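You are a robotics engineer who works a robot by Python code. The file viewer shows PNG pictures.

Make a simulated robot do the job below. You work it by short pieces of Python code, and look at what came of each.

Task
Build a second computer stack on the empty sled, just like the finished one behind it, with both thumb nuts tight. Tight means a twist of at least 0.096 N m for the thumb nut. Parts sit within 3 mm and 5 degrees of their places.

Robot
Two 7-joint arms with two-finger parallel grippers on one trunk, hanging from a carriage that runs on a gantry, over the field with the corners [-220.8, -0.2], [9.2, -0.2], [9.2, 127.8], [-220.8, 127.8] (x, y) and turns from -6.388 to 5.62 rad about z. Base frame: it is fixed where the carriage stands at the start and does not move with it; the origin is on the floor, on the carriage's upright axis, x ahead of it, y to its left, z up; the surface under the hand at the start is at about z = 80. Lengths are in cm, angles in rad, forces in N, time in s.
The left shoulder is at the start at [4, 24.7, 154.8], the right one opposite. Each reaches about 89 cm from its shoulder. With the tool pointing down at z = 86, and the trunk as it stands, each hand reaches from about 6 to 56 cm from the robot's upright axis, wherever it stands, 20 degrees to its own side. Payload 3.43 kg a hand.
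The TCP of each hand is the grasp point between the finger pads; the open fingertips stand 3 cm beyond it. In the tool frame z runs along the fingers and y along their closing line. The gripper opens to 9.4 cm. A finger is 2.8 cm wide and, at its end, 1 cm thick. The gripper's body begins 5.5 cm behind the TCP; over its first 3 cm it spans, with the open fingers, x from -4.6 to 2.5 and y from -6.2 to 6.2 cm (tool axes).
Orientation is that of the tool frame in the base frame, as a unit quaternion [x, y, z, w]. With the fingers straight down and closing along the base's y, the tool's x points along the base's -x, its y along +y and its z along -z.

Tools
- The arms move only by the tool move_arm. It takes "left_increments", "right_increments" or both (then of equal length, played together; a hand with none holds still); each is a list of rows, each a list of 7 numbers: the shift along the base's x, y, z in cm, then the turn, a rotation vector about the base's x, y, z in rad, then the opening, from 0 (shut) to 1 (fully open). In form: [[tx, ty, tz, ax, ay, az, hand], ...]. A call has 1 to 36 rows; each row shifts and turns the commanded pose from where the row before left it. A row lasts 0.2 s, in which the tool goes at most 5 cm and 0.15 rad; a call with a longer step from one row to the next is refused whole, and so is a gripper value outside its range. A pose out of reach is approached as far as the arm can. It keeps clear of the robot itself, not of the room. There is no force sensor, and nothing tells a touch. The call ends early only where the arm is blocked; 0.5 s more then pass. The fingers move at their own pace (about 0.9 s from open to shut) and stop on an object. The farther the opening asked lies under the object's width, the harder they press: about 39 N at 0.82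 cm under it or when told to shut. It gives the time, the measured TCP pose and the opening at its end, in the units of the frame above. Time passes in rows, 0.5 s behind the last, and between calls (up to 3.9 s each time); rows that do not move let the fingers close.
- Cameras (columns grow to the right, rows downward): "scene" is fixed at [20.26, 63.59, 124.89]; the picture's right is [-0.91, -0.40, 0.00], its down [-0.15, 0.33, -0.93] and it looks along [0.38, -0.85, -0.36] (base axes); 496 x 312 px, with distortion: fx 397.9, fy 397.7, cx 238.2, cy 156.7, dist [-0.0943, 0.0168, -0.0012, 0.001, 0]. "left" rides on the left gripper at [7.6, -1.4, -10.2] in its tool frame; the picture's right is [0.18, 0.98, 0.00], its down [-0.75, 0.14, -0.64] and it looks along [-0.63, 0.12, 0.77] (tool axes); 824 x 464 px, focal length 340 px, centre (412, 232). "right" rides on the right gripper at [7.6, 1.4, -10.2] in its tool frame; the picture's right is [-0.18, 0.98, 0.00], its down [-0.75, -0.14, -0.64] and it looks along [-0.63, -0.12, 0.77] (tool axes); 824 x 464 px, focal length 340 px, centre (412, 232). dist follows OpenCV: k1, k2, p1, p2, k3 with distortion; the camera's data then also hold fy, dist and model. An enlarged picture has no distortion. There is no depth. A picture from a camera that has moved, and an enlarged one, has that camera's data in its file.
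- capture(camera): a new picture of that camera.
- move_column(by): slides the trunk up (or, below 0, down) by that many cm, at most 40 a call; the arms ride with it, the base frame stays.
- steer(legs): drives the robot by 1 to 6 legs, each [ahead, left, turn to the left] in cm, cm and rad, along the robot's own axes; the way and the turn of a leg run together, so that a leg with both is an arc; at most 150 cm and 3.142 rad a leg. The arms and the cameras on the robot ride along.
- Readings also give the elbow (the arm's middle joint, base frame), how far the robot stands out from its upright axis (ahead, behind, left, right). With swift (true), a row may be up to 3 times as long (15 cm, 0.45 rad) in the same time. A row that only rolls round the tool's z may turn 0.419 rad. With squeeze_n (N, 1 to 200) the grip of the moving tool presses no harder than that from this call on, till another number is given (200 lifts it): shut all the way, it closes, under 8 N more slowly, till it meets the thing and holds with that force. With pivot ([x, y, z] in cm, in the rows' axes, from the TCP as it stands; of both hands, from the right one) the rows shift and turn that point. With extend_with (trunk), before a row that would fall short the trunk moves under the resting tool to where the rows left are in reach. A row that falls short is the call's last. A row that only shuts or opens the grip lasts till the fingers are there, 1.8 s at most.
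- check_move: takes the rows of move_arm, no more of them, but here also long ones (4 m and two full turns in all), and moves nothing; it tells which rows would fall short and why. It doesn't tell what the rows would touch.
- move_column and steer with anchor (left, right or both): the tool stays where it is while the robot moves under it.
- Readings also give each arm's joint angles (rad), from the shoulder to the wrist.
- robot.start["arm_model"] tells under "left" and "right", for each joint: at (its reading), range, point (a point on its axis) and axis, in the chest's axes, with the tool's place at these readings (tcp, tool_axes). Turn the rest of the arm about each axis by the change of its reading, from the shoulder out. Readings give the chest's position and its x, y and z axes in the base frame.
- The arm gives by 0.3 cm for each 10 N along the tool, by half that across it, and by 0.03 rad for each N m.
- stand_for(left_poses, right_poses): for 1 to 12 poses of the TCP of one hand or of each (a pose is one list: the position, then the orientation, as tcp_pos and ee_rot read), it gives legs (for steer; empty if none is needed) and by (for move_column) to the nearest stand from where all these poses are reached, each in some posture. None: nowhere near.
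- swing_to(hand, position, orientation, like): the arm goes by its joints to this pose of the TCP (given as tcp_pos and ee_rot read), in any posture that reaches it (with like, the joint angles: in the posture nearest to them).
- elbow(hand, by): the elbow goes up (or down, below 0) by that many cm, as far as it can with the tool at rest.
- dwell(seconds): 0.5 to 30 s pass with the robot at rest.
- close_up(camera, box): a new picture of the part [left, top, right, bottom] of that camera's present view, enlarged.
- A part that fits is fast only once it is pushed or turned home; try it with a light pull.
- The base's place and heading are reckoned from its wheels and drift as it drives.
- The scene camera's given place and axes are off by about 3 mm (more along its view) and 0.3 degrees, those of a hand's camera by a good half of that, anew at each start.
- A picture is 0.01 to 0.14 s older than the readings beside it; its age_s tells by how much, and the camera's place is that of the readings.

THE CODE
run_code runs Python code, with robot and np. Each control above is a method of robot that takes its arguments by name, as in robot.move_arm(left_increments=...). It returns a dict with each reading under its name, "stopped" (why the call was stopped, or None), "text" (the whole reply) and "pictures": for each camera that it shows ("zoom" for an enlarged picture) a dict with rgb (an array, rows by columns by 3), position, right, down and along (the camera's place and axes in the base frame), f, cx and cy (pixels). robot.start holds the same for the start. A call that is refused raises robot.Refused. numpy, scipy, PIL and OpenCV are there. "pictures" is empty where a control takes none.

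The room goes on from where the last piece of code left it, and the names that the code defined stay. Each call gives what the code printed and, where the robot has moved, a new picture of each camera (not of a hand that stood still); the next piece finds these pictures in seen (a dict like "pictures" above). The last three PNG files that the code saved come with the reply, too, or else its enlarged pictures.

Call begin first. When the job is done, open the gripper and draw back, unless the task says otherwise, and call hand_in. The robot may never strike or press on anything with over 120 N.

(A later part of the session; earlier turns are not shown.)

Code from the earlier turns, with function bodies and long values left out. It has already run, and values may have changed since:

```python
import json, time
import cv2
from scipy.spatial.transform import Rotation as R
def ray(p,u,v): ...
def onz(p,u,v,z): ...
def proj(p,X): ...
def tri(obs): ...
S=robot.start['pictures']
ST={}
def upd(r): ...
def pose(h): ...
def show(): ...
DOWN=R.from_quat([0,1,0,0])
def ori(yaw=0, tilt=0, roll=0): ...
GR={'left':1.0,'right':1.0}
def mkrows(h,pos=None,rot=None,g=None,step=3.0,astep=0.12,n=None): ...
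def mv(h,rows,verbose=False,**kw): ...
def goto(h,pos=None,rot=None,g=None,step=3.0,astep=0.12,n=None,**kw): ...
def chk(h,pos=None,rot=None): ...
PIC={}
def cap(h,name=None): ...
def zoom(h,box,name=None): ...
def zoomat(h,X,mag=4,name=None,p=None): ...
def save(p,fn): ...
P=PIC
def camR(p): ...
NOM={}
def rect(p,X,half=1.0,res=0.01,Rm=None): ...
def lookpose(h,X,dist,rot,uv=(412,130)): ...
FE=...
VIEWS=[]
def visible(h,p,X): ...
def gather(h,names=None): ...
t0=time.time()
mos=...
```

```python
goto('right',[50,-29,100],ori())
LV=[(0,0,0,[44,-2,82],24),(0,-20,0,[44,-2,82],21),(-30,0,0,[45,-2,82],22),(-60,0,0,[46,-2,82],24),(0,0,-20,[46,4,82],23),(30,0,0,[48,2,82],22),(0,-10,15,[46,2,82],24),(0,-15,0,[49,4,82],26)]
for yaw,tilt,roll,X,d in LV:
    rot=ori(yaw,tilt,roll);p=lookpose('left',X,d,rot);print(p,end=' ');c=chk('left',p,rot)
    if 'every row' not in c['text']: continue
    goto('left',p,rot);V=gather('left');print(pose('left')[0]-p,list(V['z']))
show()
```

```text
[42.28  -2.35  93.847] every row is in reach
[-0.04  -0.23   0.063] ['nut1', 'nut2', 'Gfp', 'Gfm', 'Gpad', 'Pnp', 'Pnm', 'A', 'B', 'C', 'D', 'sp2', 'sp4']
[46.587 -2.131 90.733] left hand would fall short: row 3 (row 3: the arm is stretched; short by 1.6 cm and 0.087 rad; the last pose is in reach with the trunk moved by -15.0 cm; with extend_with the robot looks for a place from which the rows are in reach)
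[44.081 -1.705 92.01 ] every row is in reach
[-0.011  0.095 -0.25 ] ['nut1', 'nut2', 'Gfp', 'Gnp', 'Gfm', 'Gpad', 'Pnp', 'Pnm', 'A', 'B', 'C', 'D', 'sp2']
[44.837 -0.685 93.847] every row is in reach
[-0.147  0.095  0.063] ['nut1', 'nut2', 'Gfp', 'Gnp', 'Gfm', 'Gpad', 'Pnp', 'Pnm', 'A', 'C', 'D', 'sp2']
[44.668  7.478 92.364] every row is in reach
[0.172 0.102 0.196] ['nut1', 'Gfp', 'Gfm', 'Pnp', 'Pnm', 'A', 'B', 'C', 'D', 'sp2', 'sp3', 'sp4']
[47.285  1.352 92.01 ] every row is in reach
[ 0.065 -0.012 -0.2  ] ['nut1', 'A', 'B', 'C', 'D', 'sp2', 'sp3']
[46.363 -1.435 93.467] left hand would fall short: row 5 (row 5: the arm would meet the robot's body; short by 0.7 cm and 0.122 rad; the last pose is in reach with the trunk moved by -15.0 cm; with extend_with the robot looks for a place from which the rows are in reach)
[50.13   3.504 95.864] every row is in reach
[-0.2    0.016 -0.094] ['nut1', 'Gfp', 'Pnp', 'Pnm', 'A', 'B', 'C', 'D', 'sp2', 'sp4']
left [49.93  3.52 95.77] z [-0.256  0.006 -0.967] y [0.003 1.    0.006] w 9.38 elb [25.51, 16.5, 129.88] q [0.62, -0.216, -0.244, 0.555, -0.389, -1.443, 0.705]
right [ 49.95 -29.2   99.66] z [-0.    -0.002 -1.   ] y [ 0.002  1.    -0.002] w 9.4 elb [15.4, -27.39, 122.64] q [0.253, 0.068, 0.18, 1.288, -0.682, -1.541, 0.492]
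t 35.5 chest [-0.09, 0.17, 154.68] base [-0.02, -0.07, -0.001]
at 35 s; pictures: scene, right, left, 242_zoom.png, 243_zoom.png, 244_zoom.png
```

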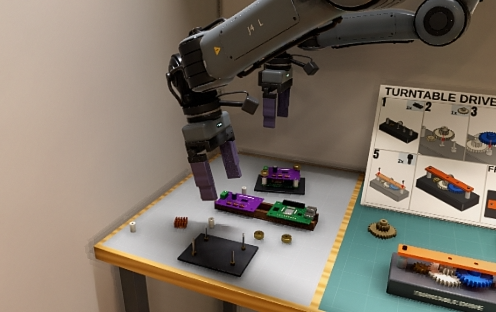

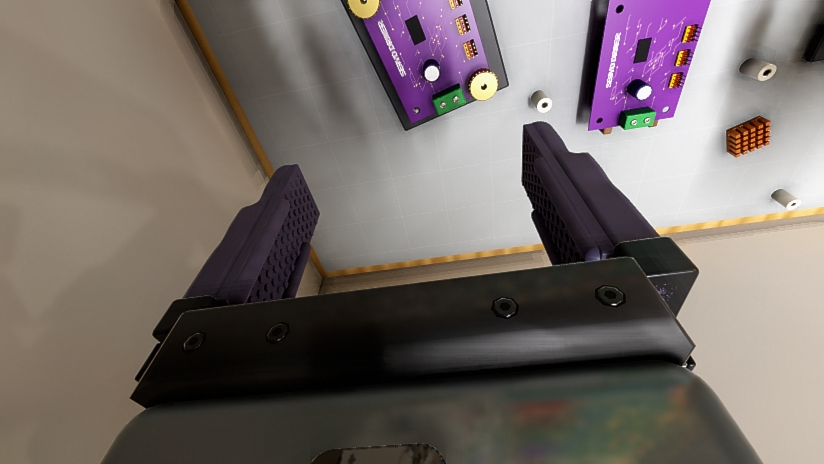

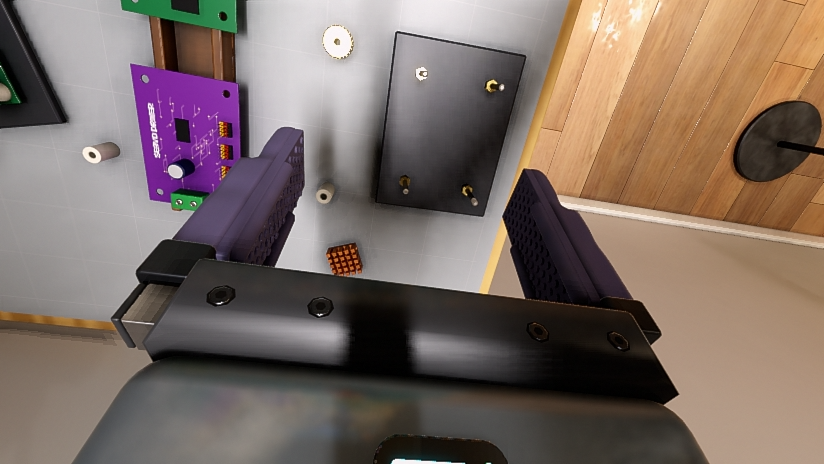

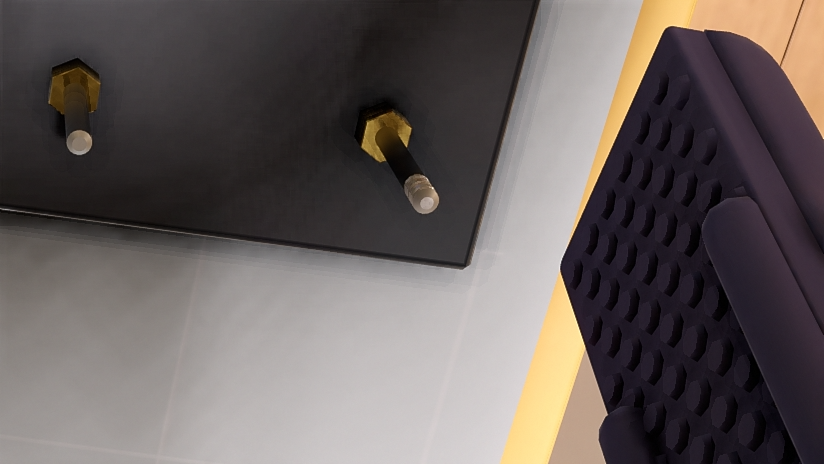

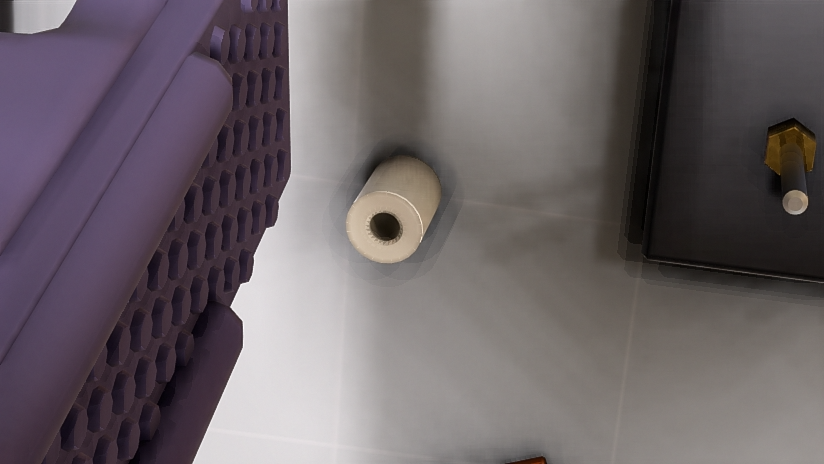

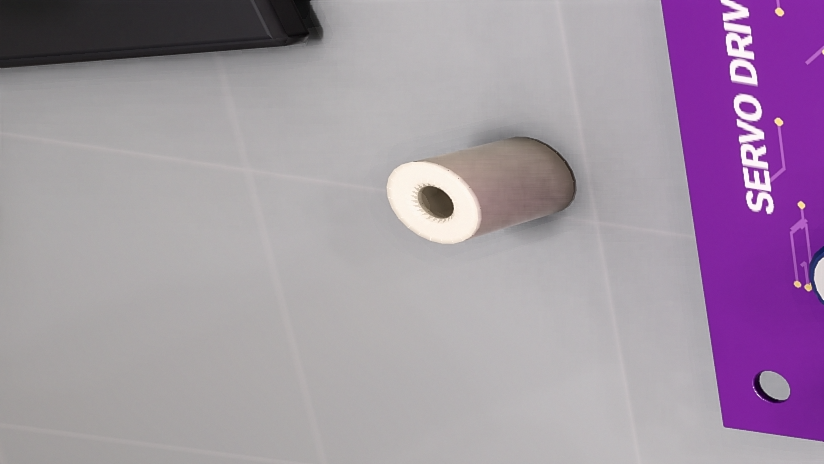

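```python
from scipy import ndimage as ndi
from scipy.optimize import least_squares, minimize
def circfit(p,X,r,search=0.4,res=0.008,freer=0.15,Rm=None,sig=1.2,ret=False):
    half=r*1.25+search+0.05;im=rect(p,X,half,res,Rm).astype(np.float32);n=im.shape[0];c0=(n-1)/2;res=2*half/(n-1)
    L=np.sqrt(im+4)
    gy=np.stack([ndi.gaussian_filter(L[...,k],sig,order=(1,0)) for k in range(3)],-1);gx=np.stack([ndi.gaussian_filter(L[...,k],sig,order=(0,1)) for k in range(3)],-1)
    th=np.linspace(0,2*np.pi,72,endpoint=False);cs,sn=np.cos(th),np.sin(th)
    G=[np.linalg.norm(gx*c+gy*s,axis=-1) for c,s in zip(cs[:36],sn[:36])];G=[np.sqrt(g+0.02) for g in G];G=G+G
    best=None;m=int(search/res)
    ci=int(round(c0))
    for rr in r/res*np.array([1-freer,1-freer/2,1,1+freer/2,1+freer]):
        acc=np.zeros((2*m+1,2*m+1))
        for g,c,s in zip(G,cs,sn):
            y=ci+int(round(rr*s));x=ci+int(round(rr*c));acc+=g[y-m:y+m+1,x-m:x+m+1]
        i=np.unravel_index(acc.argmax(),acc.shape)
        if best is None or acc[i]>best[0]: best=(acc[i],i[0]-m+ci,i[1]-m+ci,rr)
    Gs=np.stack(G)
    def f(v): return -ndi.map_coordinates(Gs,[np.arange(72),v[0]+v[2]*sn,v[1]+v[2]*cs],order=1).mean()
    v0=np.array(best[1:],float);o=minimize(f,v0,method='Nelder-Mead',options=dict(initial_simplex=np.vstack([v0,v0+np.eye(3)]),xatol=0.02))
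    y,x,rr=o.x;D=np.array([(y-c0)*res,(x-c0)*res,0])
    if Rm is not None: D=Rm@D
    Xn=np.array(X)+D
    vis=np.ascontiguousarray(im.astype(np.uint8));cv2.circle(vis,(int(x*16),int(y*16)),int(rr*16),(255,0,0),1,cv2.LINE_AA,4)
    return dict(X=Xn,r=rr*res,score=-o.fun,vis=vis,uv=proj(p,Xn)[0],p=p)
RAD=dict(nut1=0.17,nut2=0.17,Gfp=0.21,Gnp=0.21,Gfm=0.21,Pnp=0.21,Pnm=0.21,A=0.075,B=0.075,C=0.075,D=0.075,sp2=0.5,sp3=0.5,sp4=0.5)
FIT={}
def fitall(search=0.5):
    rows=[]
    for i,V in enumerate(VIEWS):
        row=[]
        for n in RAD:
            if n in V['z']:
                F=circfit(V['z'][n],FE[n][0],RAD[n],search);FIT[i,n]=F;t=cv2.resize(F['vis'],(110,110),interpolation=cv2.INTER_AREA)
            else: t=np.zeros((110,110,3),np.uint8)
            cv2.putText(t,f'{i}{n}',(1,10),0,0.35,(0,255,255),1);row.append(t)
        rows.append(np.hstack(row))
    return rows
rows=fitall();save(np.vstack(rows[:8]),'m.png');save(np.vstack(rows[8:]),'m2.png')
```

```text
at 35 s; pictures: m.png, m2.png
```

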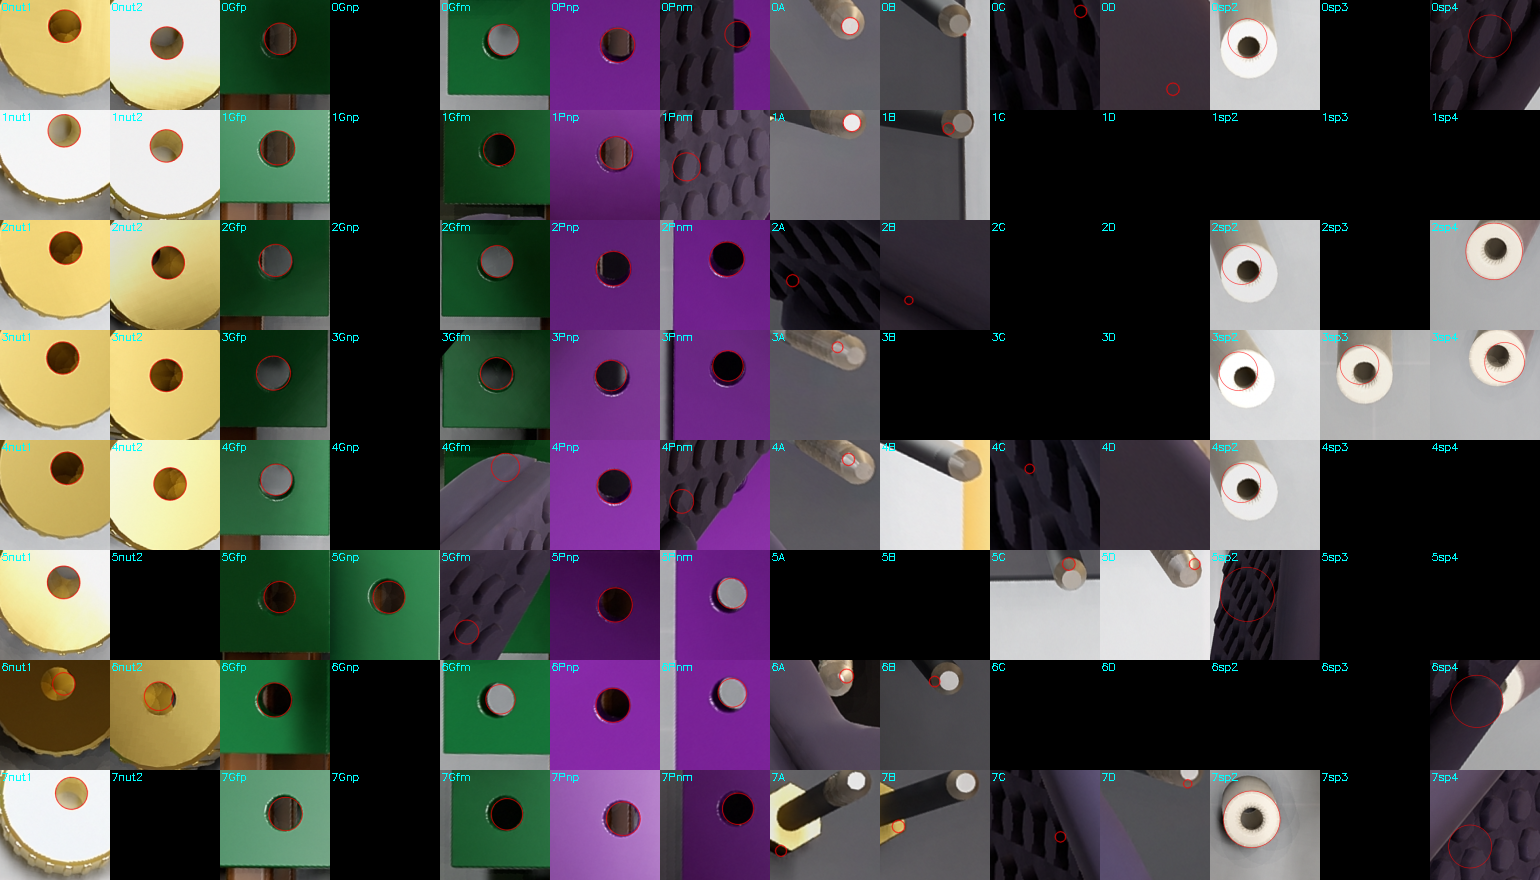

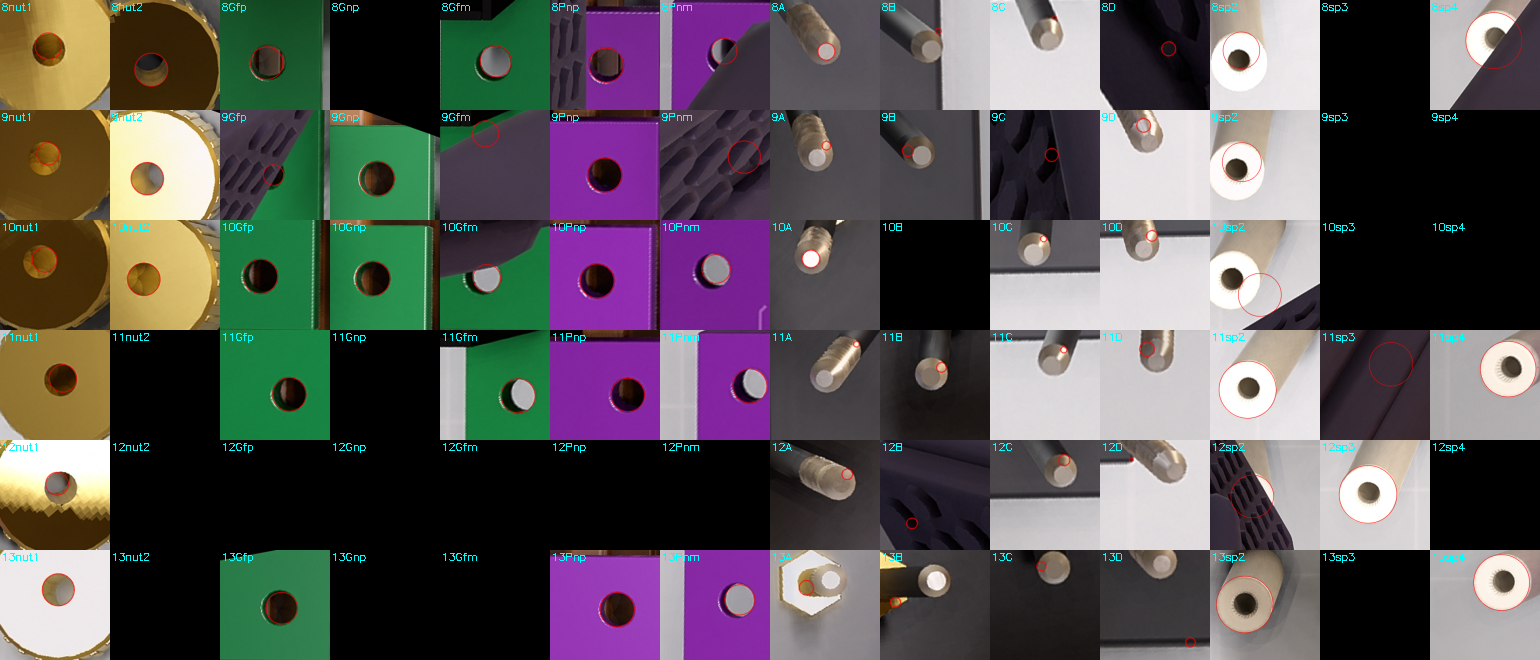

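```python
RAD=dict(nut1=0.22,nut2=0.22,Gfp=0.255,Gnp=0.255,Gfm=0.255,Pnp=0.255,Pnm=0.255,A=0.1,B=0.1,C=0.1,D=0.1,sp2=0.6,sp3=0.6,sp4=0.6)
CAL={'left':np.zeros(6),'right':np.zeros(6)}
def corr(p,c):
    Rc=camR(p);Rn=Rc@R.from_rotvec(c[3:]).as_matrix();q=dict(p)
    q['position']=np.array(p['position'])+Rc@c[:3];q['right'],q['down'],q['along']=Rn.T
    return q
BAD={(0,'Pnm'),(1,'Pnm'),(4,'Pnm'),(4,'Gfm'),(5,'Gfm'),(8,'Pnm'),(9,'Gfp'),(9,'Gfm'),(9,'Pnm'),(10,'Gfm'),(0,'C'),(0,'D'),(2,'A'),(2,'B'),(4,'C'),(4,'D'),(7,'C'),(5,'sp2'),(0,'sp4'),(6,'sp4'),(7,'sp4'),(8,'D'),(9,'C'),(12,'B'),(11,'sp3'),(12,'sp2'),(8,'sp4')}
def refit(search,VC=None):
    rows=[]
    for i,V in enumerate(VIEWS):
        row=[]
        for n in RAD:
            if n in V['z'] and (i,n) not in BAD:
                p=corr(V['z'][n],CAL[V['h']]+(VC[i] if VC is not None else 0));F=circfit(p,FE[n][0],RAD[n],search,freer=0.04);FIT[i,n]=F;t=cv2.resize(F['vis'],(110,110),interpolation=cv2.INTER_AREA)
            else: t=np.zeros((110,110,3),np.uint8);FIT.pop((i,n),None)
            cv2.putText(t,f'{i}{n}',(1,10),0,0.35,(0,255,255),1);row.append(t)
        rows.append(np.hstack(row))
    return rows
def BA(sp=None,sr=None,names=None,sigma=0.01):
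    names=names or list(RAD);keys=[k for k in FIT if k[1] in names];nv=len(VIEWS)
    def un(x): return {'left':x[:6],'right':x[6:12]},{n:x[12+3*j:15+3*j] for j,n in enumerate(names)},(x[12+3*len(names):].reshape(nv,6) if sp else np.zeros((nv,6)))
    def res(x,raw=False):
        C,Xs,VC=un(x);o=[]
        for i,n in keys:
            V=VIEWS[i];p=corr(V['z'][n],C[V['h']]+VC[i]);d=(Xs[n]-p['position'])@p['along']
            o.append((proj(p,Xs[n])[0]-FIT[i,n]['uv'])*d/p['f'])
        o=np.array(o)
        if raw: return o
        pr=[x[:3]/0.2,x[3:6]/0.004,x[6:9]/0.2,x[9:12]/0.004]+[(Xs[n]-FE[n][0])/2 for n in names]
        if sp: pr+=[VC[:,:3].ravel()/sp,VC[:,3:].ravel()/sr]
        e=o/sigma;m=np.linalg.norm(e,axis=1,keepdims=True)+1e-9;e=e/m*np.sqrt(4*np.log1p(m*m/4))
        return np.concatenate([e.ravel()]+pr)
    x0=np.concatenate([CAL['left'],CAL['right']]+[FE[n][0] for n in names]+([np.zeros(6*nv)] if sp else []))
    s=least_squares(res,x0,x_scale='jac',max_nfev=40);C,Xs,VC=un(s.x);e=res(s.x,True)
    cov=np.linalg.inv(s.jac.T@s.jac)
    return C,Xs,VC,dict(zip(keys,np.linalg.norm(e,axis=1))),np.sqrt(np.diag(cov))
rows=refit(0.5)
C,Xs,VC,E,sd=BA(sigma=0.05)
print(C,sd[:12]);print(Xs);print(np.median(list(E.values())))
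for n in Xs: FE[n]=(Xs[n],FE[n][1])
CAL=C
C,Xs,VC,E,sd=BA(0.04,0.002,sigma=0.015)
print(C,sd[:12]);print(Xs);print(np.median(list(E.values())));print(VC*[1,1,1,100,100,100])
```

```text
{'left': array([ 0.115, -0.101, -0.303, -0.   , -0.001, -0.005]), 'right': array([ 0.065,  0.078,  0.139,  0.   , -0.004, -0.005])} [0.06  0.067 0.066 0.002 0.002 0.002 0.054 0.057 0.065 0.002 0.002 0.002]
{'nut1': array([43.953, -2.188, 81.178]), 'nut2': array([38.374, -3.2  , 81.253]), 'Gfp': array([43.85 , -9.17 , 82.191]), 'Gnp': array([35.881, -9.096, 82.324]), 'Gfm': array([ 43.827, -14.355,  82.208]), 'Pnp': array([48.46 , -9.184, 82.195]), 'Pnm': array([ 48.437, -14.358,  82.253]), 'A': array([44.895,  3.872, 84.226]), 'B': array([44.776,  9.088, 83.701]), 'C': array([53.066,  4.075, 83.492]), 'D': array([52.978,  9.315, 84.068]), 'sp2': array([55.023, -2.207, 81.745]), 'sp3': array([ 62.871, -13.333,  82.136]), 'sp4': array([ 54.775, -19.195,  81.615])}
0.05093690713034333
{'left': array([ 0.127, -0.007, -0.23 ,  0.002, -0.002, -0.001]), 'right': array([ 0.012,  0.046,  0.13 , -0.002, -0.002, -0.002])} [0.049 0.061 0.088 0.002 0.002 0.002 0.045 0.06  0.089 0.002 0.002 0.002]
{'nut1': array([43.982, -2.155, 81.221]), 'nut2': array([38.421, -3.154, 81.233]), 'Gfp': array([43.878, -9.142, 82.179]), 'Gnp': array([35.877, -9.068, 82.241]), 'Gfm': array([ 43.844, -14.338,  82.189]), 'Pnp': array([48.476, -9.166, 82.191]), 'Pnm': array([ 48.443, -14.367,  82.191]), 'A': array([44.916,  3.859, 84.389]), 'B': array([44.829,  9.072, 83.841]), 'C': array([52.959,  4.016, 83.79 ]), 'D': array([52.845,  9.21 , 84.378]), 'sp2': array([54.973, -2.232, 81.909]), 'sp3': array([ 63.024, -13.368,  81.936]), 'sp4': array([ 54.407, -18.948,  81.956])}
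0.005443074194064503
[[-0.001  0.022 -0.022 -0.086  0.     0.045]
 [ 0.001  0.029 -0.007 -0.121  0.041  0.107]
 [-0.016 -0.005  0.048  0.053 -0.025 -0.058]
 [-0.007 -0.006 -0.068  0.017 -0.041 -0.079]
 [ 0.016  0.014 -0.01  -0.022  0.187 -0.018]
 [ 0.01  -0.04   0.028  0.123 -0.058  0.005]
 [ 0.02   0.009  0.021 -0.095 -0.01   0.088]
 [-0.023 -0.022  0.015  0.083 -0.138 -0.129]
 [ 0.05   0.008 -0.009 -0.049  0.181  0.09 ]
 [ 0.001 -0.002 -0.063  0.093  0.079  0.116]
 [-0.012 -0.04   0.072  0.136  0.074 -0.255]
 [-0.034  0.005 -0.057  0.063 -0.358 -0.061]
 [ 0.016  0.008  0.009 -0.045  0.085  0.058]
 [-0.017  0.02   0.039 -0.136 -0.114  0.027]]
at 35 s; pictures: none, as the robot has not moved
```

```python
for it in range(2):
    for n in Xs: FE[n]=(Xs[n],FE[n][1])
    CAL=C
    rows=refit(0.12 if it==0 else 0.05,VC)
    C,Xs,VC,E,sd=BA(0.04,0.0015,sigma=0.01)
    print(C,sd[:12]);print(np.median(list(E.values())),{k:round(v,3) for k,v in E.items() if v>0.02})
for n in Xs: FE[n]=(Xs[n],FE[n][1]);print(n,Xs[n],np.median([FIT[k]['r'] for k in FIT if k[1]==n]).round(3))
CAL=C
print(VC*[1,1,1,100,100,100])
for a,b in['AB','CD','AC','BD','AD','BC']: print(a,b,np.linalg.norm((Xs[a]-Xs[b])[:2]),np.degrees(np.arctan2(*(Xs[b]-Xs[a])[[1,0]])))
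save(np.vstack(rows),'m.png')
```

```text
{'left': array([ 0.136,  0.017, -0.239,  0.004, -0.002, -0.002]), 'right': array([ 0.009,  0.058,  0.114, -0.001, -0.002, -0.002])} [0.038 0.053 0.081 0.001 0.001 0.002 0.037 0.049 0.083 0.001 0.001 0.002]
0.0032652003677964402 {(1, 'Pnp'): np.float64(0.027), (6, 'A'): np.float64(0.152), (11, 'B'): np.float64(0.041), (11, 'C'): np.float64(0.145), (12, 'A'): np.float64(0.064), (13, 'C'): np.float64(0.023)}
{'left': array([ 0.133,  0.02 , -0.238,  0.004, -0.002, -0.002]), 'right': array([ 0.01 ,  0.061,  0.114, -0.001, -0.002, -0.002])} [0.038 0.053 0.081 0.001 0.001 0.002 0.036 0.049 0.083 0.001 0.001 0.002]
0.0029707388379990036 {(1, 'Pnp'): np.float64(0.024), (11, 'B'): np.float64(0.043), (12, 'A'): np.float64(0.064), (13, 'C'): np.float64(0.033)}
nut1 [43.979 -2.159 81.205] 0.224
nut2 [38.41  -3.161 81.22 ] 0.224
Gfp [43.88  -9.156 82.165] 0.255
Gnp [35.865 -9.096 82.21 ] 0.259
Gfm [ 43.849 -14.362  82.171] 0.256
Pnp [48.484 -9.177 82.173] 0.253
Pnm [ 48.454 -14.387  82.17 ] 0.256
A [44.911  3.863 84.396] 0.101
B [44.819  9.077 83.839] 0.111
C [52.928  4.008 83.837] 0.112
D [52.83   9.215 84.398] 0.104
sp2 [54.984 -2.231 81.886] 0.604
sp3 [ 63.09  -13.386  81.901] 0.602
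sp4 [ 54.428 -18.971  81.926] 0.599
[[-0.     0.034 -0.024 -0.036 -0.009  0.054]
 [ 0.003  0.037 -0.007 -0.093  0.034  0.098]
 [-0.024 -0.01   0.055  0.075 -0.003 -0.017]
 [-0.008 -0.005 -0.09   0.028 -0.027 -0.05 ]
 [ 0.024  0.006 -0.006 -0.045  0.128 -0.068]
 [ 0.005 -0.043  0.033  0.103 -0.021  0.029]
 [ 0.039  0.005  0.028 -0.096 -0.046  0.041]
 [-0.038 -0.022  0.017  0.045 -0.08  -0.117]
 [ 0.064  0.017 -0.016 -0.017  0.12   0.089]
 [ 0.005 -0.004 -0.064  0.101  0.044  0.109]
 [-0.019 -0.052  0.076  0.076  0.078 -0.226]
 [-0.054  0.01  -0.07   0.045 -0.247 -0.011]
 [ 0.024  0.002  0.017 -0.046  0.073 -0.006]
 [-0.014  0.029  0.048 -0.108 -0.099  0.023]]
A B 5.215455247965117 91.01634650946421
C D 5.2083363222733885 91.0788933520113
A C 8.018412608269117 1.0359967816621942
B D 8.012727658889537 0.9850839677897683
A D 9.558199299200057 34.05434221607763
B C 9.56385011844317 -32.01122475385906
at 35 s; pictures: m.png
```

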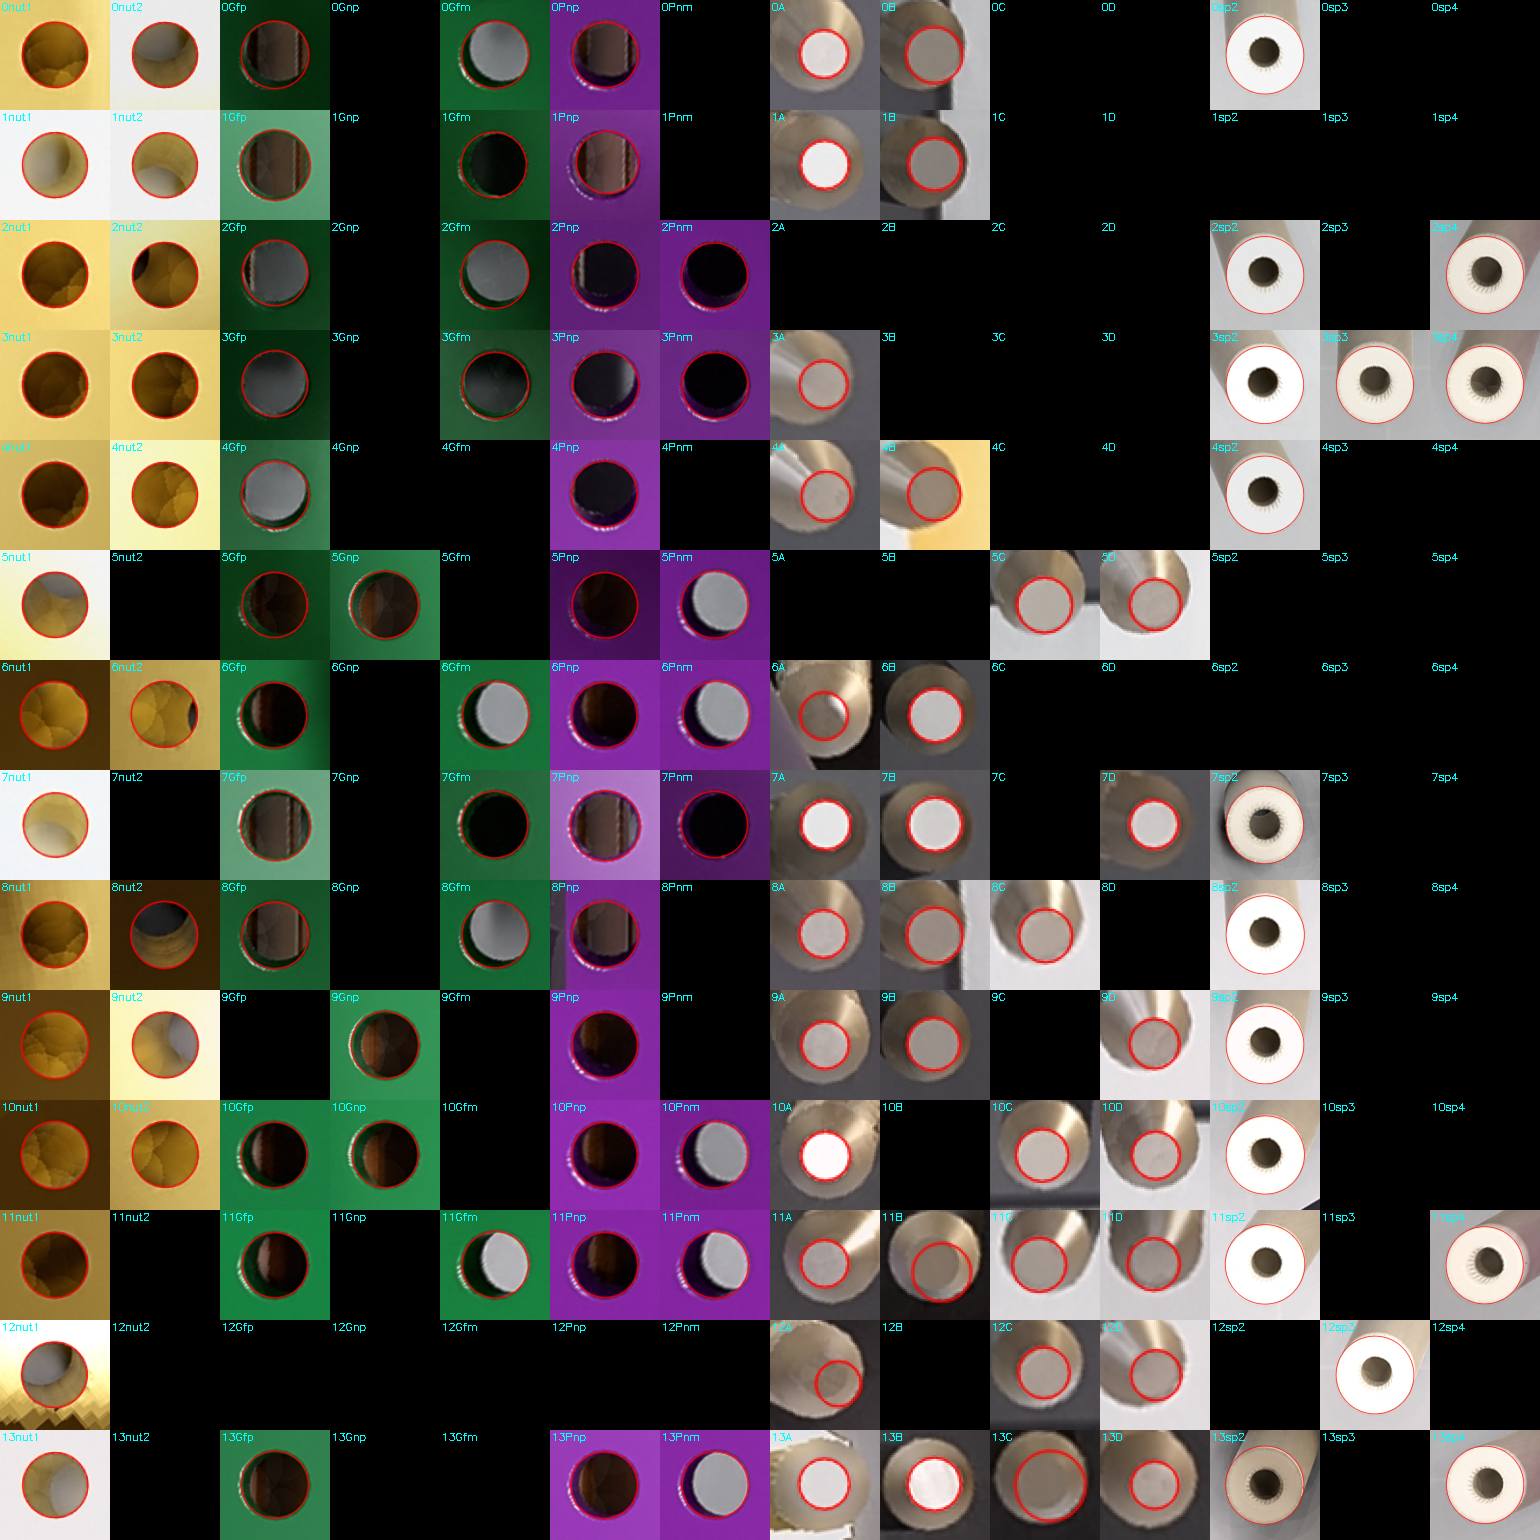

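```python
zoom('scene',[240,150,322,202],'s_fin');zoom('scene',[235,210,317,262],'s_nuts');zoom('scene',[150,200,232,252],'s_hs')
```

```text
at 35 s; pictures: 246_zoom.png, 247_zoom.png, 248_zoom.png
```

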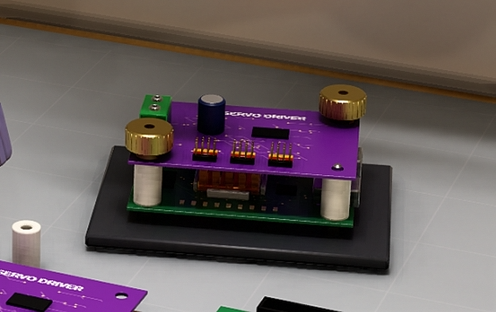

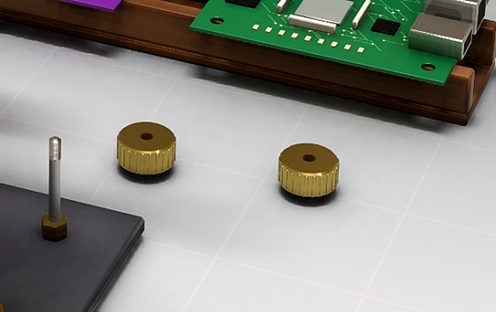

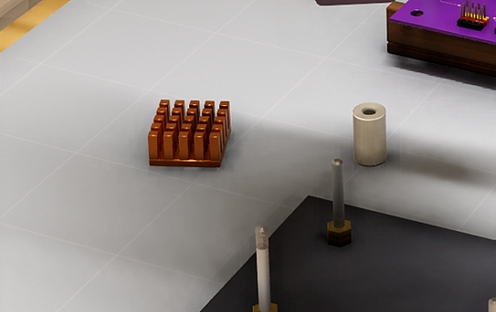

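```python
for n in FE: pass
def cc(p,h): return corr(p,CAL[h])
print(onz(cc(P['l1'],'left'),815,85,0))
goto('left',[48,22,102],ori())
for pos,rot in [([42,30,110],ori(90,40)),([42,30,110],ori(110,45)),([45,32,110],ori(70,45))]:
    chk('left',pos,rot)
```

```text
[ 43.554 125.914   0.   ]
left hand would fall short: row 15 (row 15: joint 6 at its end (1 is at the shoulder); short by 0.4 cm and 0.052 rad; another posture of the arm reaches the last pose; with extend_with the robot looks for a place from which the rows are in reach)
left hand would fall short: row 14, 15, 16, 17 (row 14: joint 6 at its end (1 is at the shoulder); short by 0.7 cm and 0.122 rad; another posture of the arm reaches the last pose; with extend_with the robot looks for a place from which the rows are in reach)
every row is in reach
at 37 s; pictures: scene, left
```

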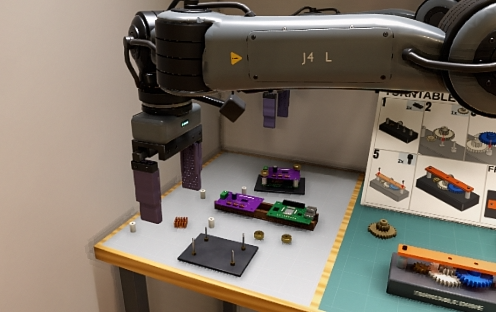

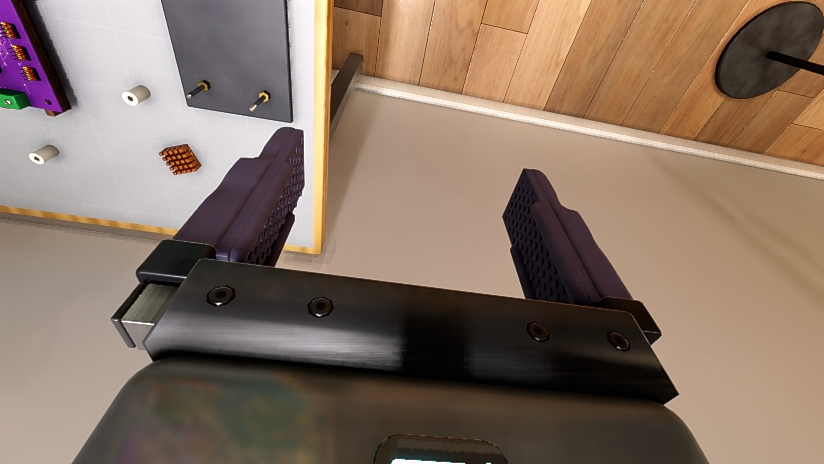

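```python
goto('left',[45,32,110],ori(70,45));show()
p=cap('left');print(proj(p,[[20.26,63.59,124.89],[20.26,63.59,100],[20.26,63.59,0]]))
```

```text
left [ 44.88  32.25 109.9 ] z [ 0.246  0.667 -0.704] y [-0.938  0.346 -0.001] w 9.38 elb [14.8, 44.45, 129.22] q [0.325, 0.696, -0.878, 1.812, -0.103, -1.831, 2.075]
right [ 49.98 -29.2   99.67] z [ 0.    -0.002 -1.   ] y [ 0.     1.    -0.002] w 9.4 elb [15.39, -27.61, 122.61] q [0.253, 0.068, 0.18, 1.286, -0.682, -1.541, 0.492]
t 40.2 chest [-0.07, 0.16, 154.69] base [-0.02, -0.07, -0.001]
[[ 679.707  424.199]
 [ 692.755  196.359]
 [ 732.604 -499.49 ]]
at 40 s; pictures: scene, left
```

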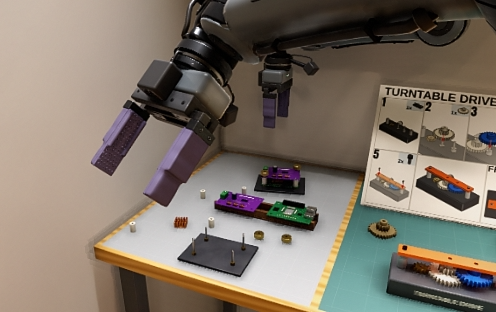

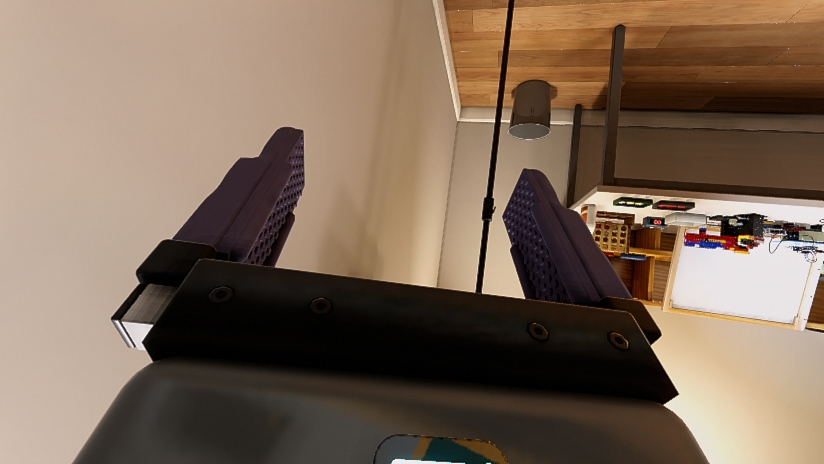

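```python
goto('left',[44,14,102],ori());goto('right',[48,-22,104],ori());show()
r=upd(robot.steer(legs=[[8,17,0]]));show()
r=upd(robot.move_column(by=-10));show()
```

```text
left [ 43.98  13.76 102.14] z [-0.002  0.002 -1.   ] y [-0.002  1.     0.002] w 9.38 elb [9.78, 22.42, 121.27] q [0.084, -0.059, -0.117, 1.557, -0.592, -1.665, 0.712]
right [ 47.91 -22.01 104.12] z [ 0.002 -0.004 -1.   ] y [ 0.002  1.    -0.004] w 9.4 elb [13.16, -22.87, 122.17] q [0.178, -0.065, 0.129, 1.515, -0.674, -1.712, 0.553]
t 44.1 chest [-0.07, 0.16, 154.69] base [-0.02, -0.07, -0.001]
left [ 52.36  30.46 102.15] z [-0.002  0.002 -1.   ] y [0.002 1.    0.002] w 9.38 elb [18.53, 39.16, 121.43] q [0.084, -0.059, -0.117, 1.557, -0.592, -1.665, 0.712]
right [ 56.11  -5.47 104.1 ] z [-0.    -0.002 -1.   ] y [ 0.004  1.    -0.002] w 9.4 elb [21.31, -6.29, 121.97] q [0.18, -0.065, 0.131, 1.513, -0.675, -1.714, 0.552]
t 45.8 chest [8.1, 16.76, 154.69] base [8.44, 16.66, -0.005]
left [52.29 30.39 92.12] z [-0.002  0.002 -1.   ] y [0.002 1.    0.002] w 9.38 elb [18.22, 38.87, 111.31] q [0.086, -0.061, -0.115, 1.555, -0.595, -1.665, 0.716]
right [56.16 -5.49 94.23] z [-0.    -0.002 -1.   ] y [ 0.004  1.    -0.002] w 9.4 elb [21.23, -5.99, 112.19] q [0.18, -0.065, 0.131, 1.513, -0.674, -1.714, 0.552]
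t 47.6 chest [8.22, 16.88, 144.72] base [8.47, 16.71, -0.005]
at 48 s; pictures: scene, right, left
```

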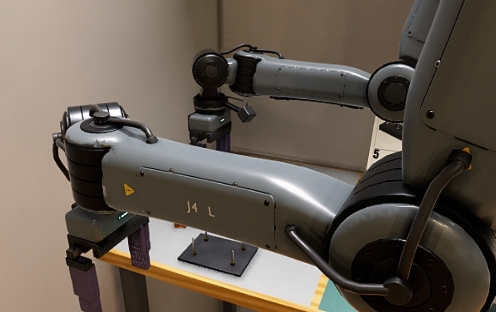

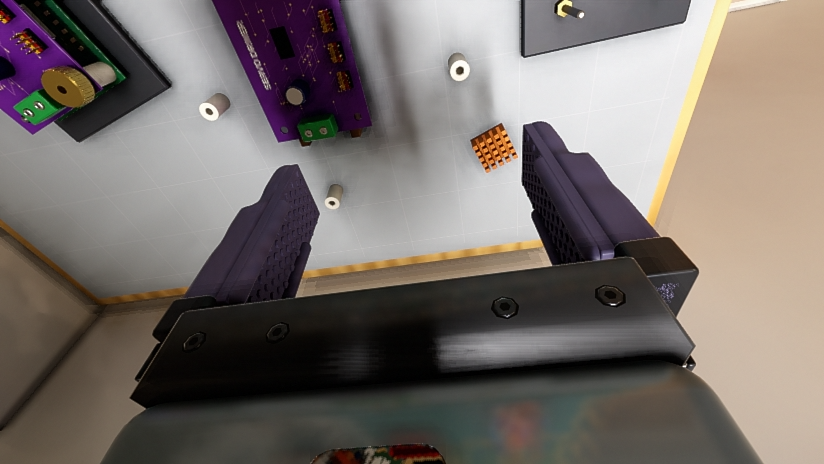

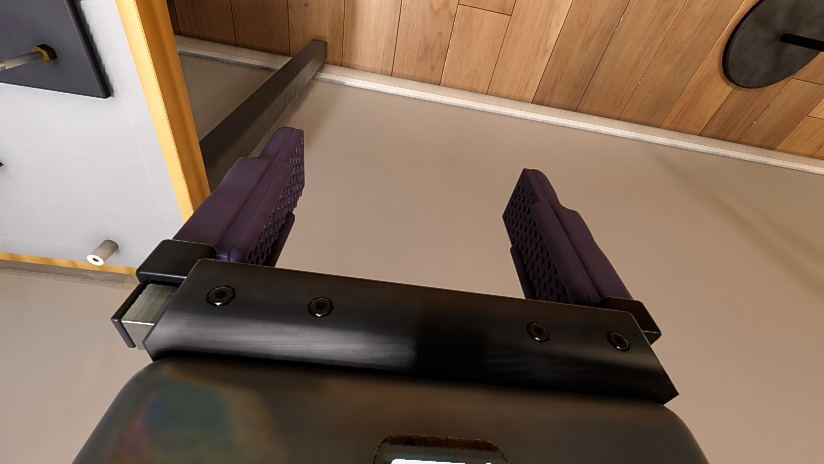

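```python
MNT={}
for h in('left','right'):
    ts=[];Rs=[]
    for V in VIEWS:
        if V['h']==h:
            pp,rr=V['tcp'];ts.append(rr.inv().apply(V['p']['position']-pp));Rs.append(rr.inv()*R.from_matrix(camR(V['p'])))
    ts=np.array(ts);Rm=R.concatenate(Rs).mean();print(h,ts.mean(0),ts.std(0),(R.concatenate(Rs)*Rm.inv()).as_rotvec().std(0)*1000)
    MNT[h]=(ts.mean(0),Rm)
MAP={n:np.array(FE[n][0]) for n in RAD};RAD.update(B=0.111,C=0.111,A=0.102,D=0.102,nut1=0.224,nut2=0.224)
OFF=np.zeros(3) # reading->map: dx,dy,yaw about (50,0)
def r2m(X): 
    c=np.array([50,0,0.]);return R.from_euler('z',OFF[2]).apply(np.array(X,float)-c)+c+[OFF[0],OFF[1],0]
def m2r(X):
    c=np.array([50,0,0.]);return R.from_euler('z',-OFF[2]).apply(np.array(X,float)-c-[OFF[0],OFF[1],0])+c
def tomap(p,h,vc=None):
    q=corr(p,CAL[h]);Rz=R.from_euler('z',OFF[2]);q['position']=r2m(q['position'])
    for k in('right','down','along'): q[k]=Rz.apply(q[k])
    return q if vc is None else corr(q,vc)
def toolfromcam(q,h):
    t,Rm=MNT[h];Rc=R.from_matrix(camR(q));Rnom=Rc*R.from_rotvec(CAL[h][3:]).inv();pn=q['position']-Rnom.apply(CAL[h][:3])
    Rt=Rnom*Rm.inv();return pn-Rt.apply(t),Rt
def mosaic(ims,n=7,s=150):
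    ims=[cv2.resize(i,(s,s),interpolation=cv2.INTER_AREA) for i in ims]
    while len(ims)%n: ims.append(np.zeros((s,s,3),np.uint8))
    return np.vstack([np.hstack(ims[i:i+n]) for i in range(0,len(ims),n)])
class Shot:
    def __init__(s,h):
        s.h=h;s.raw=cap(h);s.vc=np.zeros(6);s.z=[];s.vis=[]
    def cam(s,p=None): return tomap(s.raw if p is None else p,s.h,s.vc)
    def zoom(s,X,mag=5,reuse=True,margin=90):
        if reuse:
            for z in s.z:
                u,v=proj(s.cam(z),np.array(X,float))[0]
                if margin<u<824-margin and margin<v<464-margin and z['f']>340*mag*0.9: return z
        u,v=proj(s.cam(),np.array(X,float))[0];w=824/mag;hh=464/mag
        l=np.clip(u-w/2,0,824-w);t=np.clip(v-hh/2,0,464-hh);z=zoom(s.h,[l,t,l+w,t+hh]);s.z.append(z);return z
    def circ(s,X,r,search=0.2,name='',mag=5,**kw):
        z=s.zoom(X,mag);F=circfit(s.cam(z),X,r,search,**{'freer':0.04,**kw});F['z']=z
        t=cv2.resize(F['vis'],(150,150),interpolation=cv2.INTER_AREA);cv2.putText(t,name,(1,12),0,0.4,(0,255,255),1);s.vis.append(t);return F
    def locate(s,names,search=0.2,sp=0.05,sr=0.0015,verbose=True):
        names=[n for n in names if visible(s.h,s.cam(),MAP[n])]
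        for it,se in enumerate([search,0.05]):
            s.vis=[];Fs={n:s.circ(MAP[n],RAD[n],se,n) for n in names}
            def res(vc,raw=False):
                o=[]
                for n,F in Fs.items():
                    p=tomap(F['z'],s.h,vc);d=(MAP[n]-p['position'])@p['along'];o.append((proj(p,MAP[n])[0]-F['uv'])*d/p['f'])
                o=np.array(o)
                if raw: return o
                e=o/sg;m=np.linalg.norm(e,axis=1,keepdims=True)+1e-9;e=e/m*np.sqrt(4*np.log1p(m*m/4))
                return np.concatenate([e.ravel(),vc[:3]/sp,vc[3:]/sr])
            for sg in(0.05,0.015,0.006): s.vc=least_squares(res,s.vc,x_scale=[.1,.1,.1,.005,.005,.005]).x
        s.err=dict(zip(names,np.linalg.norm(res(s.vc,True),axis=1).round(3).tolist()))
        if verbose: print(s.h,'vc',s.vc*[1,1,1,100,100,100],s.err)
        return s
    def tool(s): return toolfromcam(s.cam(),s.h)
def eul(r): return (r*DOWN.inv()).as_rotvec(degrees=True)
goto('right',[46,0,94],ori(0,-10))
s=Shot('right').locate(['nut1','Pnp','Pnm','Gfp','Gfm','A','B','sp2','sp4'],search=0.6,sp=0.4,sr=0.004)
p,r=s.tool();print(p,eul(r),pose('right')[0],eul(pose('right')[1]));save(mosaic(s.vis),'m.png')
```

```text
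left [  7.615  -1.516 -10.203] [0.05  0.097 0.095] [1.638 0.614 0.547]
right [  7.666   1.482 -10.247] [0.094 0.051 0.079] [1.341 1.481 1.617]
right vc [ 0.15  -0.196 -0.026 -0.125 -0.192 -0.212] {'nut1': 0.005, 'Pnp': 0.056, 'Pnm': 0.005, 'Gfp': 0.001, 'Gfm': 0.007, 'A': 0.005, 'B': 0.006, 'sp2': 0.006, 'sp4': 0.014}
[45.86   0.078 93.642] [-0.092  9.671 -0.182] [45.94 -0.01 93.69] [ 0.115  9.756 -0.23 ]
at 49 s; pictures: scene, right, m.png
```

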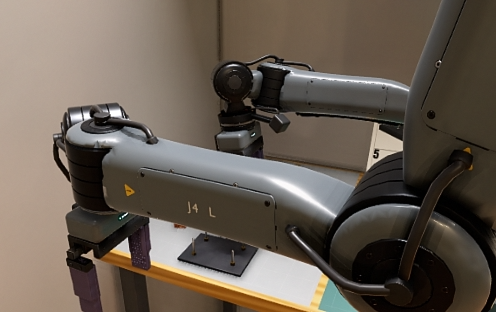

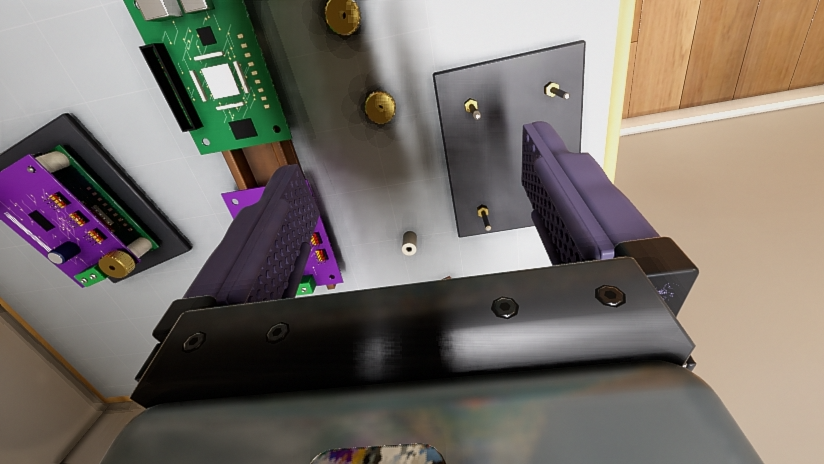

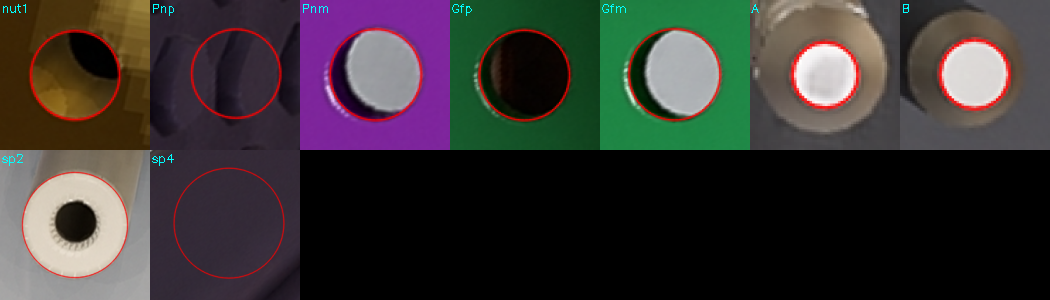

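```python
MNT['right']=(np.array([7.64,1.44,-10.24]),MNT['right'][1]);MNT['left']=(np.array([7.64,-1.44,-10.24]),MNT['left'][1])
def inc(h,d=(0,0,0),a=(0,0,0),g=None,n=1,extra=0,**kw):
    g=GR[h] if g is None else g
    return mv(h,[list(map(float,list(np.array(d)/n)+list(np.radians(a)/n)+[g]))]*n+[[0,0,0,0,0,0,float(g)]]*extra,**kw)
LM=['nut1','Pnm','Gfp','Gfm','A','B','sp2']
log=[]
for d,a in [((0,0,0),(0,0,0)),((0,0,0),(0,0,0)),((.05,0,0),(0,0,0)),((.05,0,0),(0,0,0)),((0,.05,0),(0,0,0)),((-.05,0.05,0),(0,0,0)),((0,0,.3),(0,0,0)),((0,0,-.3),(0,0,0)),((0,0,0),(0,0,0.5)),((0,0,0),(0,0,-0.5)),((0,-.1,0),(0,0,0))]:
    inc('right',d,a);s=Shot('right').locate(LM,search=0.4,sp=0.3,sr=0.004,verbose=False);p,r=s.tool()
    pr,rr=pose('right');print(d,a,'|',p,eul(r),'| read-vis',pr-p,eul(rr)-eul(r),max(s.err.values()));log.append((p,r,pr,rr,toolfromcam(tomap(s.raw,'right'),'right')))
```

```text
(0, 0, 0) (0, 0, 0) | [45.904  0.118 93.668] [ 0.054  9.87  -0.153] | read-vis [ 0.056 -0.108  0.002] [ 0.061  0.    -0.076] 0.003
(0, 0, 0) (0, 0, 0) | [45.917  0.11  93.67 ] [ 0.061  9.876 -0.149] | read-vis [ 0.053 -0.11   0.   ] [ 0.054 -0.006 -0.081] 0.004
(0.05, 0, 0) (0, 0, 0) | [45.969  0.016 93.678] [ 0.078  9.87  -0.143] | read-vis [0.061 0.004 0.072] [ 0.037 -0.    -0.087] 0.003
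(0.05, 0, 0) (0, 0, 0) | [46.064  0.048 93.778] [ 0.057  9.868 -0.148] | read-vis [-0.014 -0.028  0.102] [ 0.058  0.002 -0.081] 0.003
(0, 0.05, 0) (0, 0, 0) | [46.1    0.179 93.779] [ 0.069  9.87  -0.14 ] | read-vis [ 0.09  -0.139 -0.079] [ 0.046 -0.     0.025] 0.003
(-0.05, 0.05, 0) (0, 0, 0) | [46.089  0.15  93.777] [ 0.066  9.87  -0.141] | read-vis [ 0.091 -0.12  -0.077] [ 0.049 -0.     0.026] 0.004
(0, 0, 0.3) (0, 0, 0) | [46.014  0.098 94.208] [ 0.075  9.896 -0.139] | read-vis [ 0.096 -0.058  0.002] [ 0.04  -0.026  0.024] 0.003
(0, 0, -0.3) (0, 0, 0) | [46.028  0.098 93.938] [ 0.05   9.864 -0.143] | read-vis [-0.018  0.012  0.022] [ 0.065  0.006 -0.087] 0.003
(0, 0, 0) (0, 0, 0.5) | [46.034  0.102 93.936] [0.052 9.866 0.014] | read-vis [-0.024  0.008  0.014] [ 0.063 -0.111  0.101] 0.003
(0, 0, 0) (0, 0, -0.5) | [46.035  0.101 93.932] [0.012 9.868 0.211] | read-vis [-0.015  0.009  0.028] [ 0.103  0.002 -0.211] 0.004
(0, -0.1, 0) (0, 0, 0) | [46.037  0.098 93.93 ] [ 0.039  9.843 -0.14 ] | read-vis [-0.017  0.002  0.02 ] [0.19  0.027 0.025] 0.003
at 54 s; pictures: scene, 370_zoom.png, 371_zoom.png, 372_zoom.png
```

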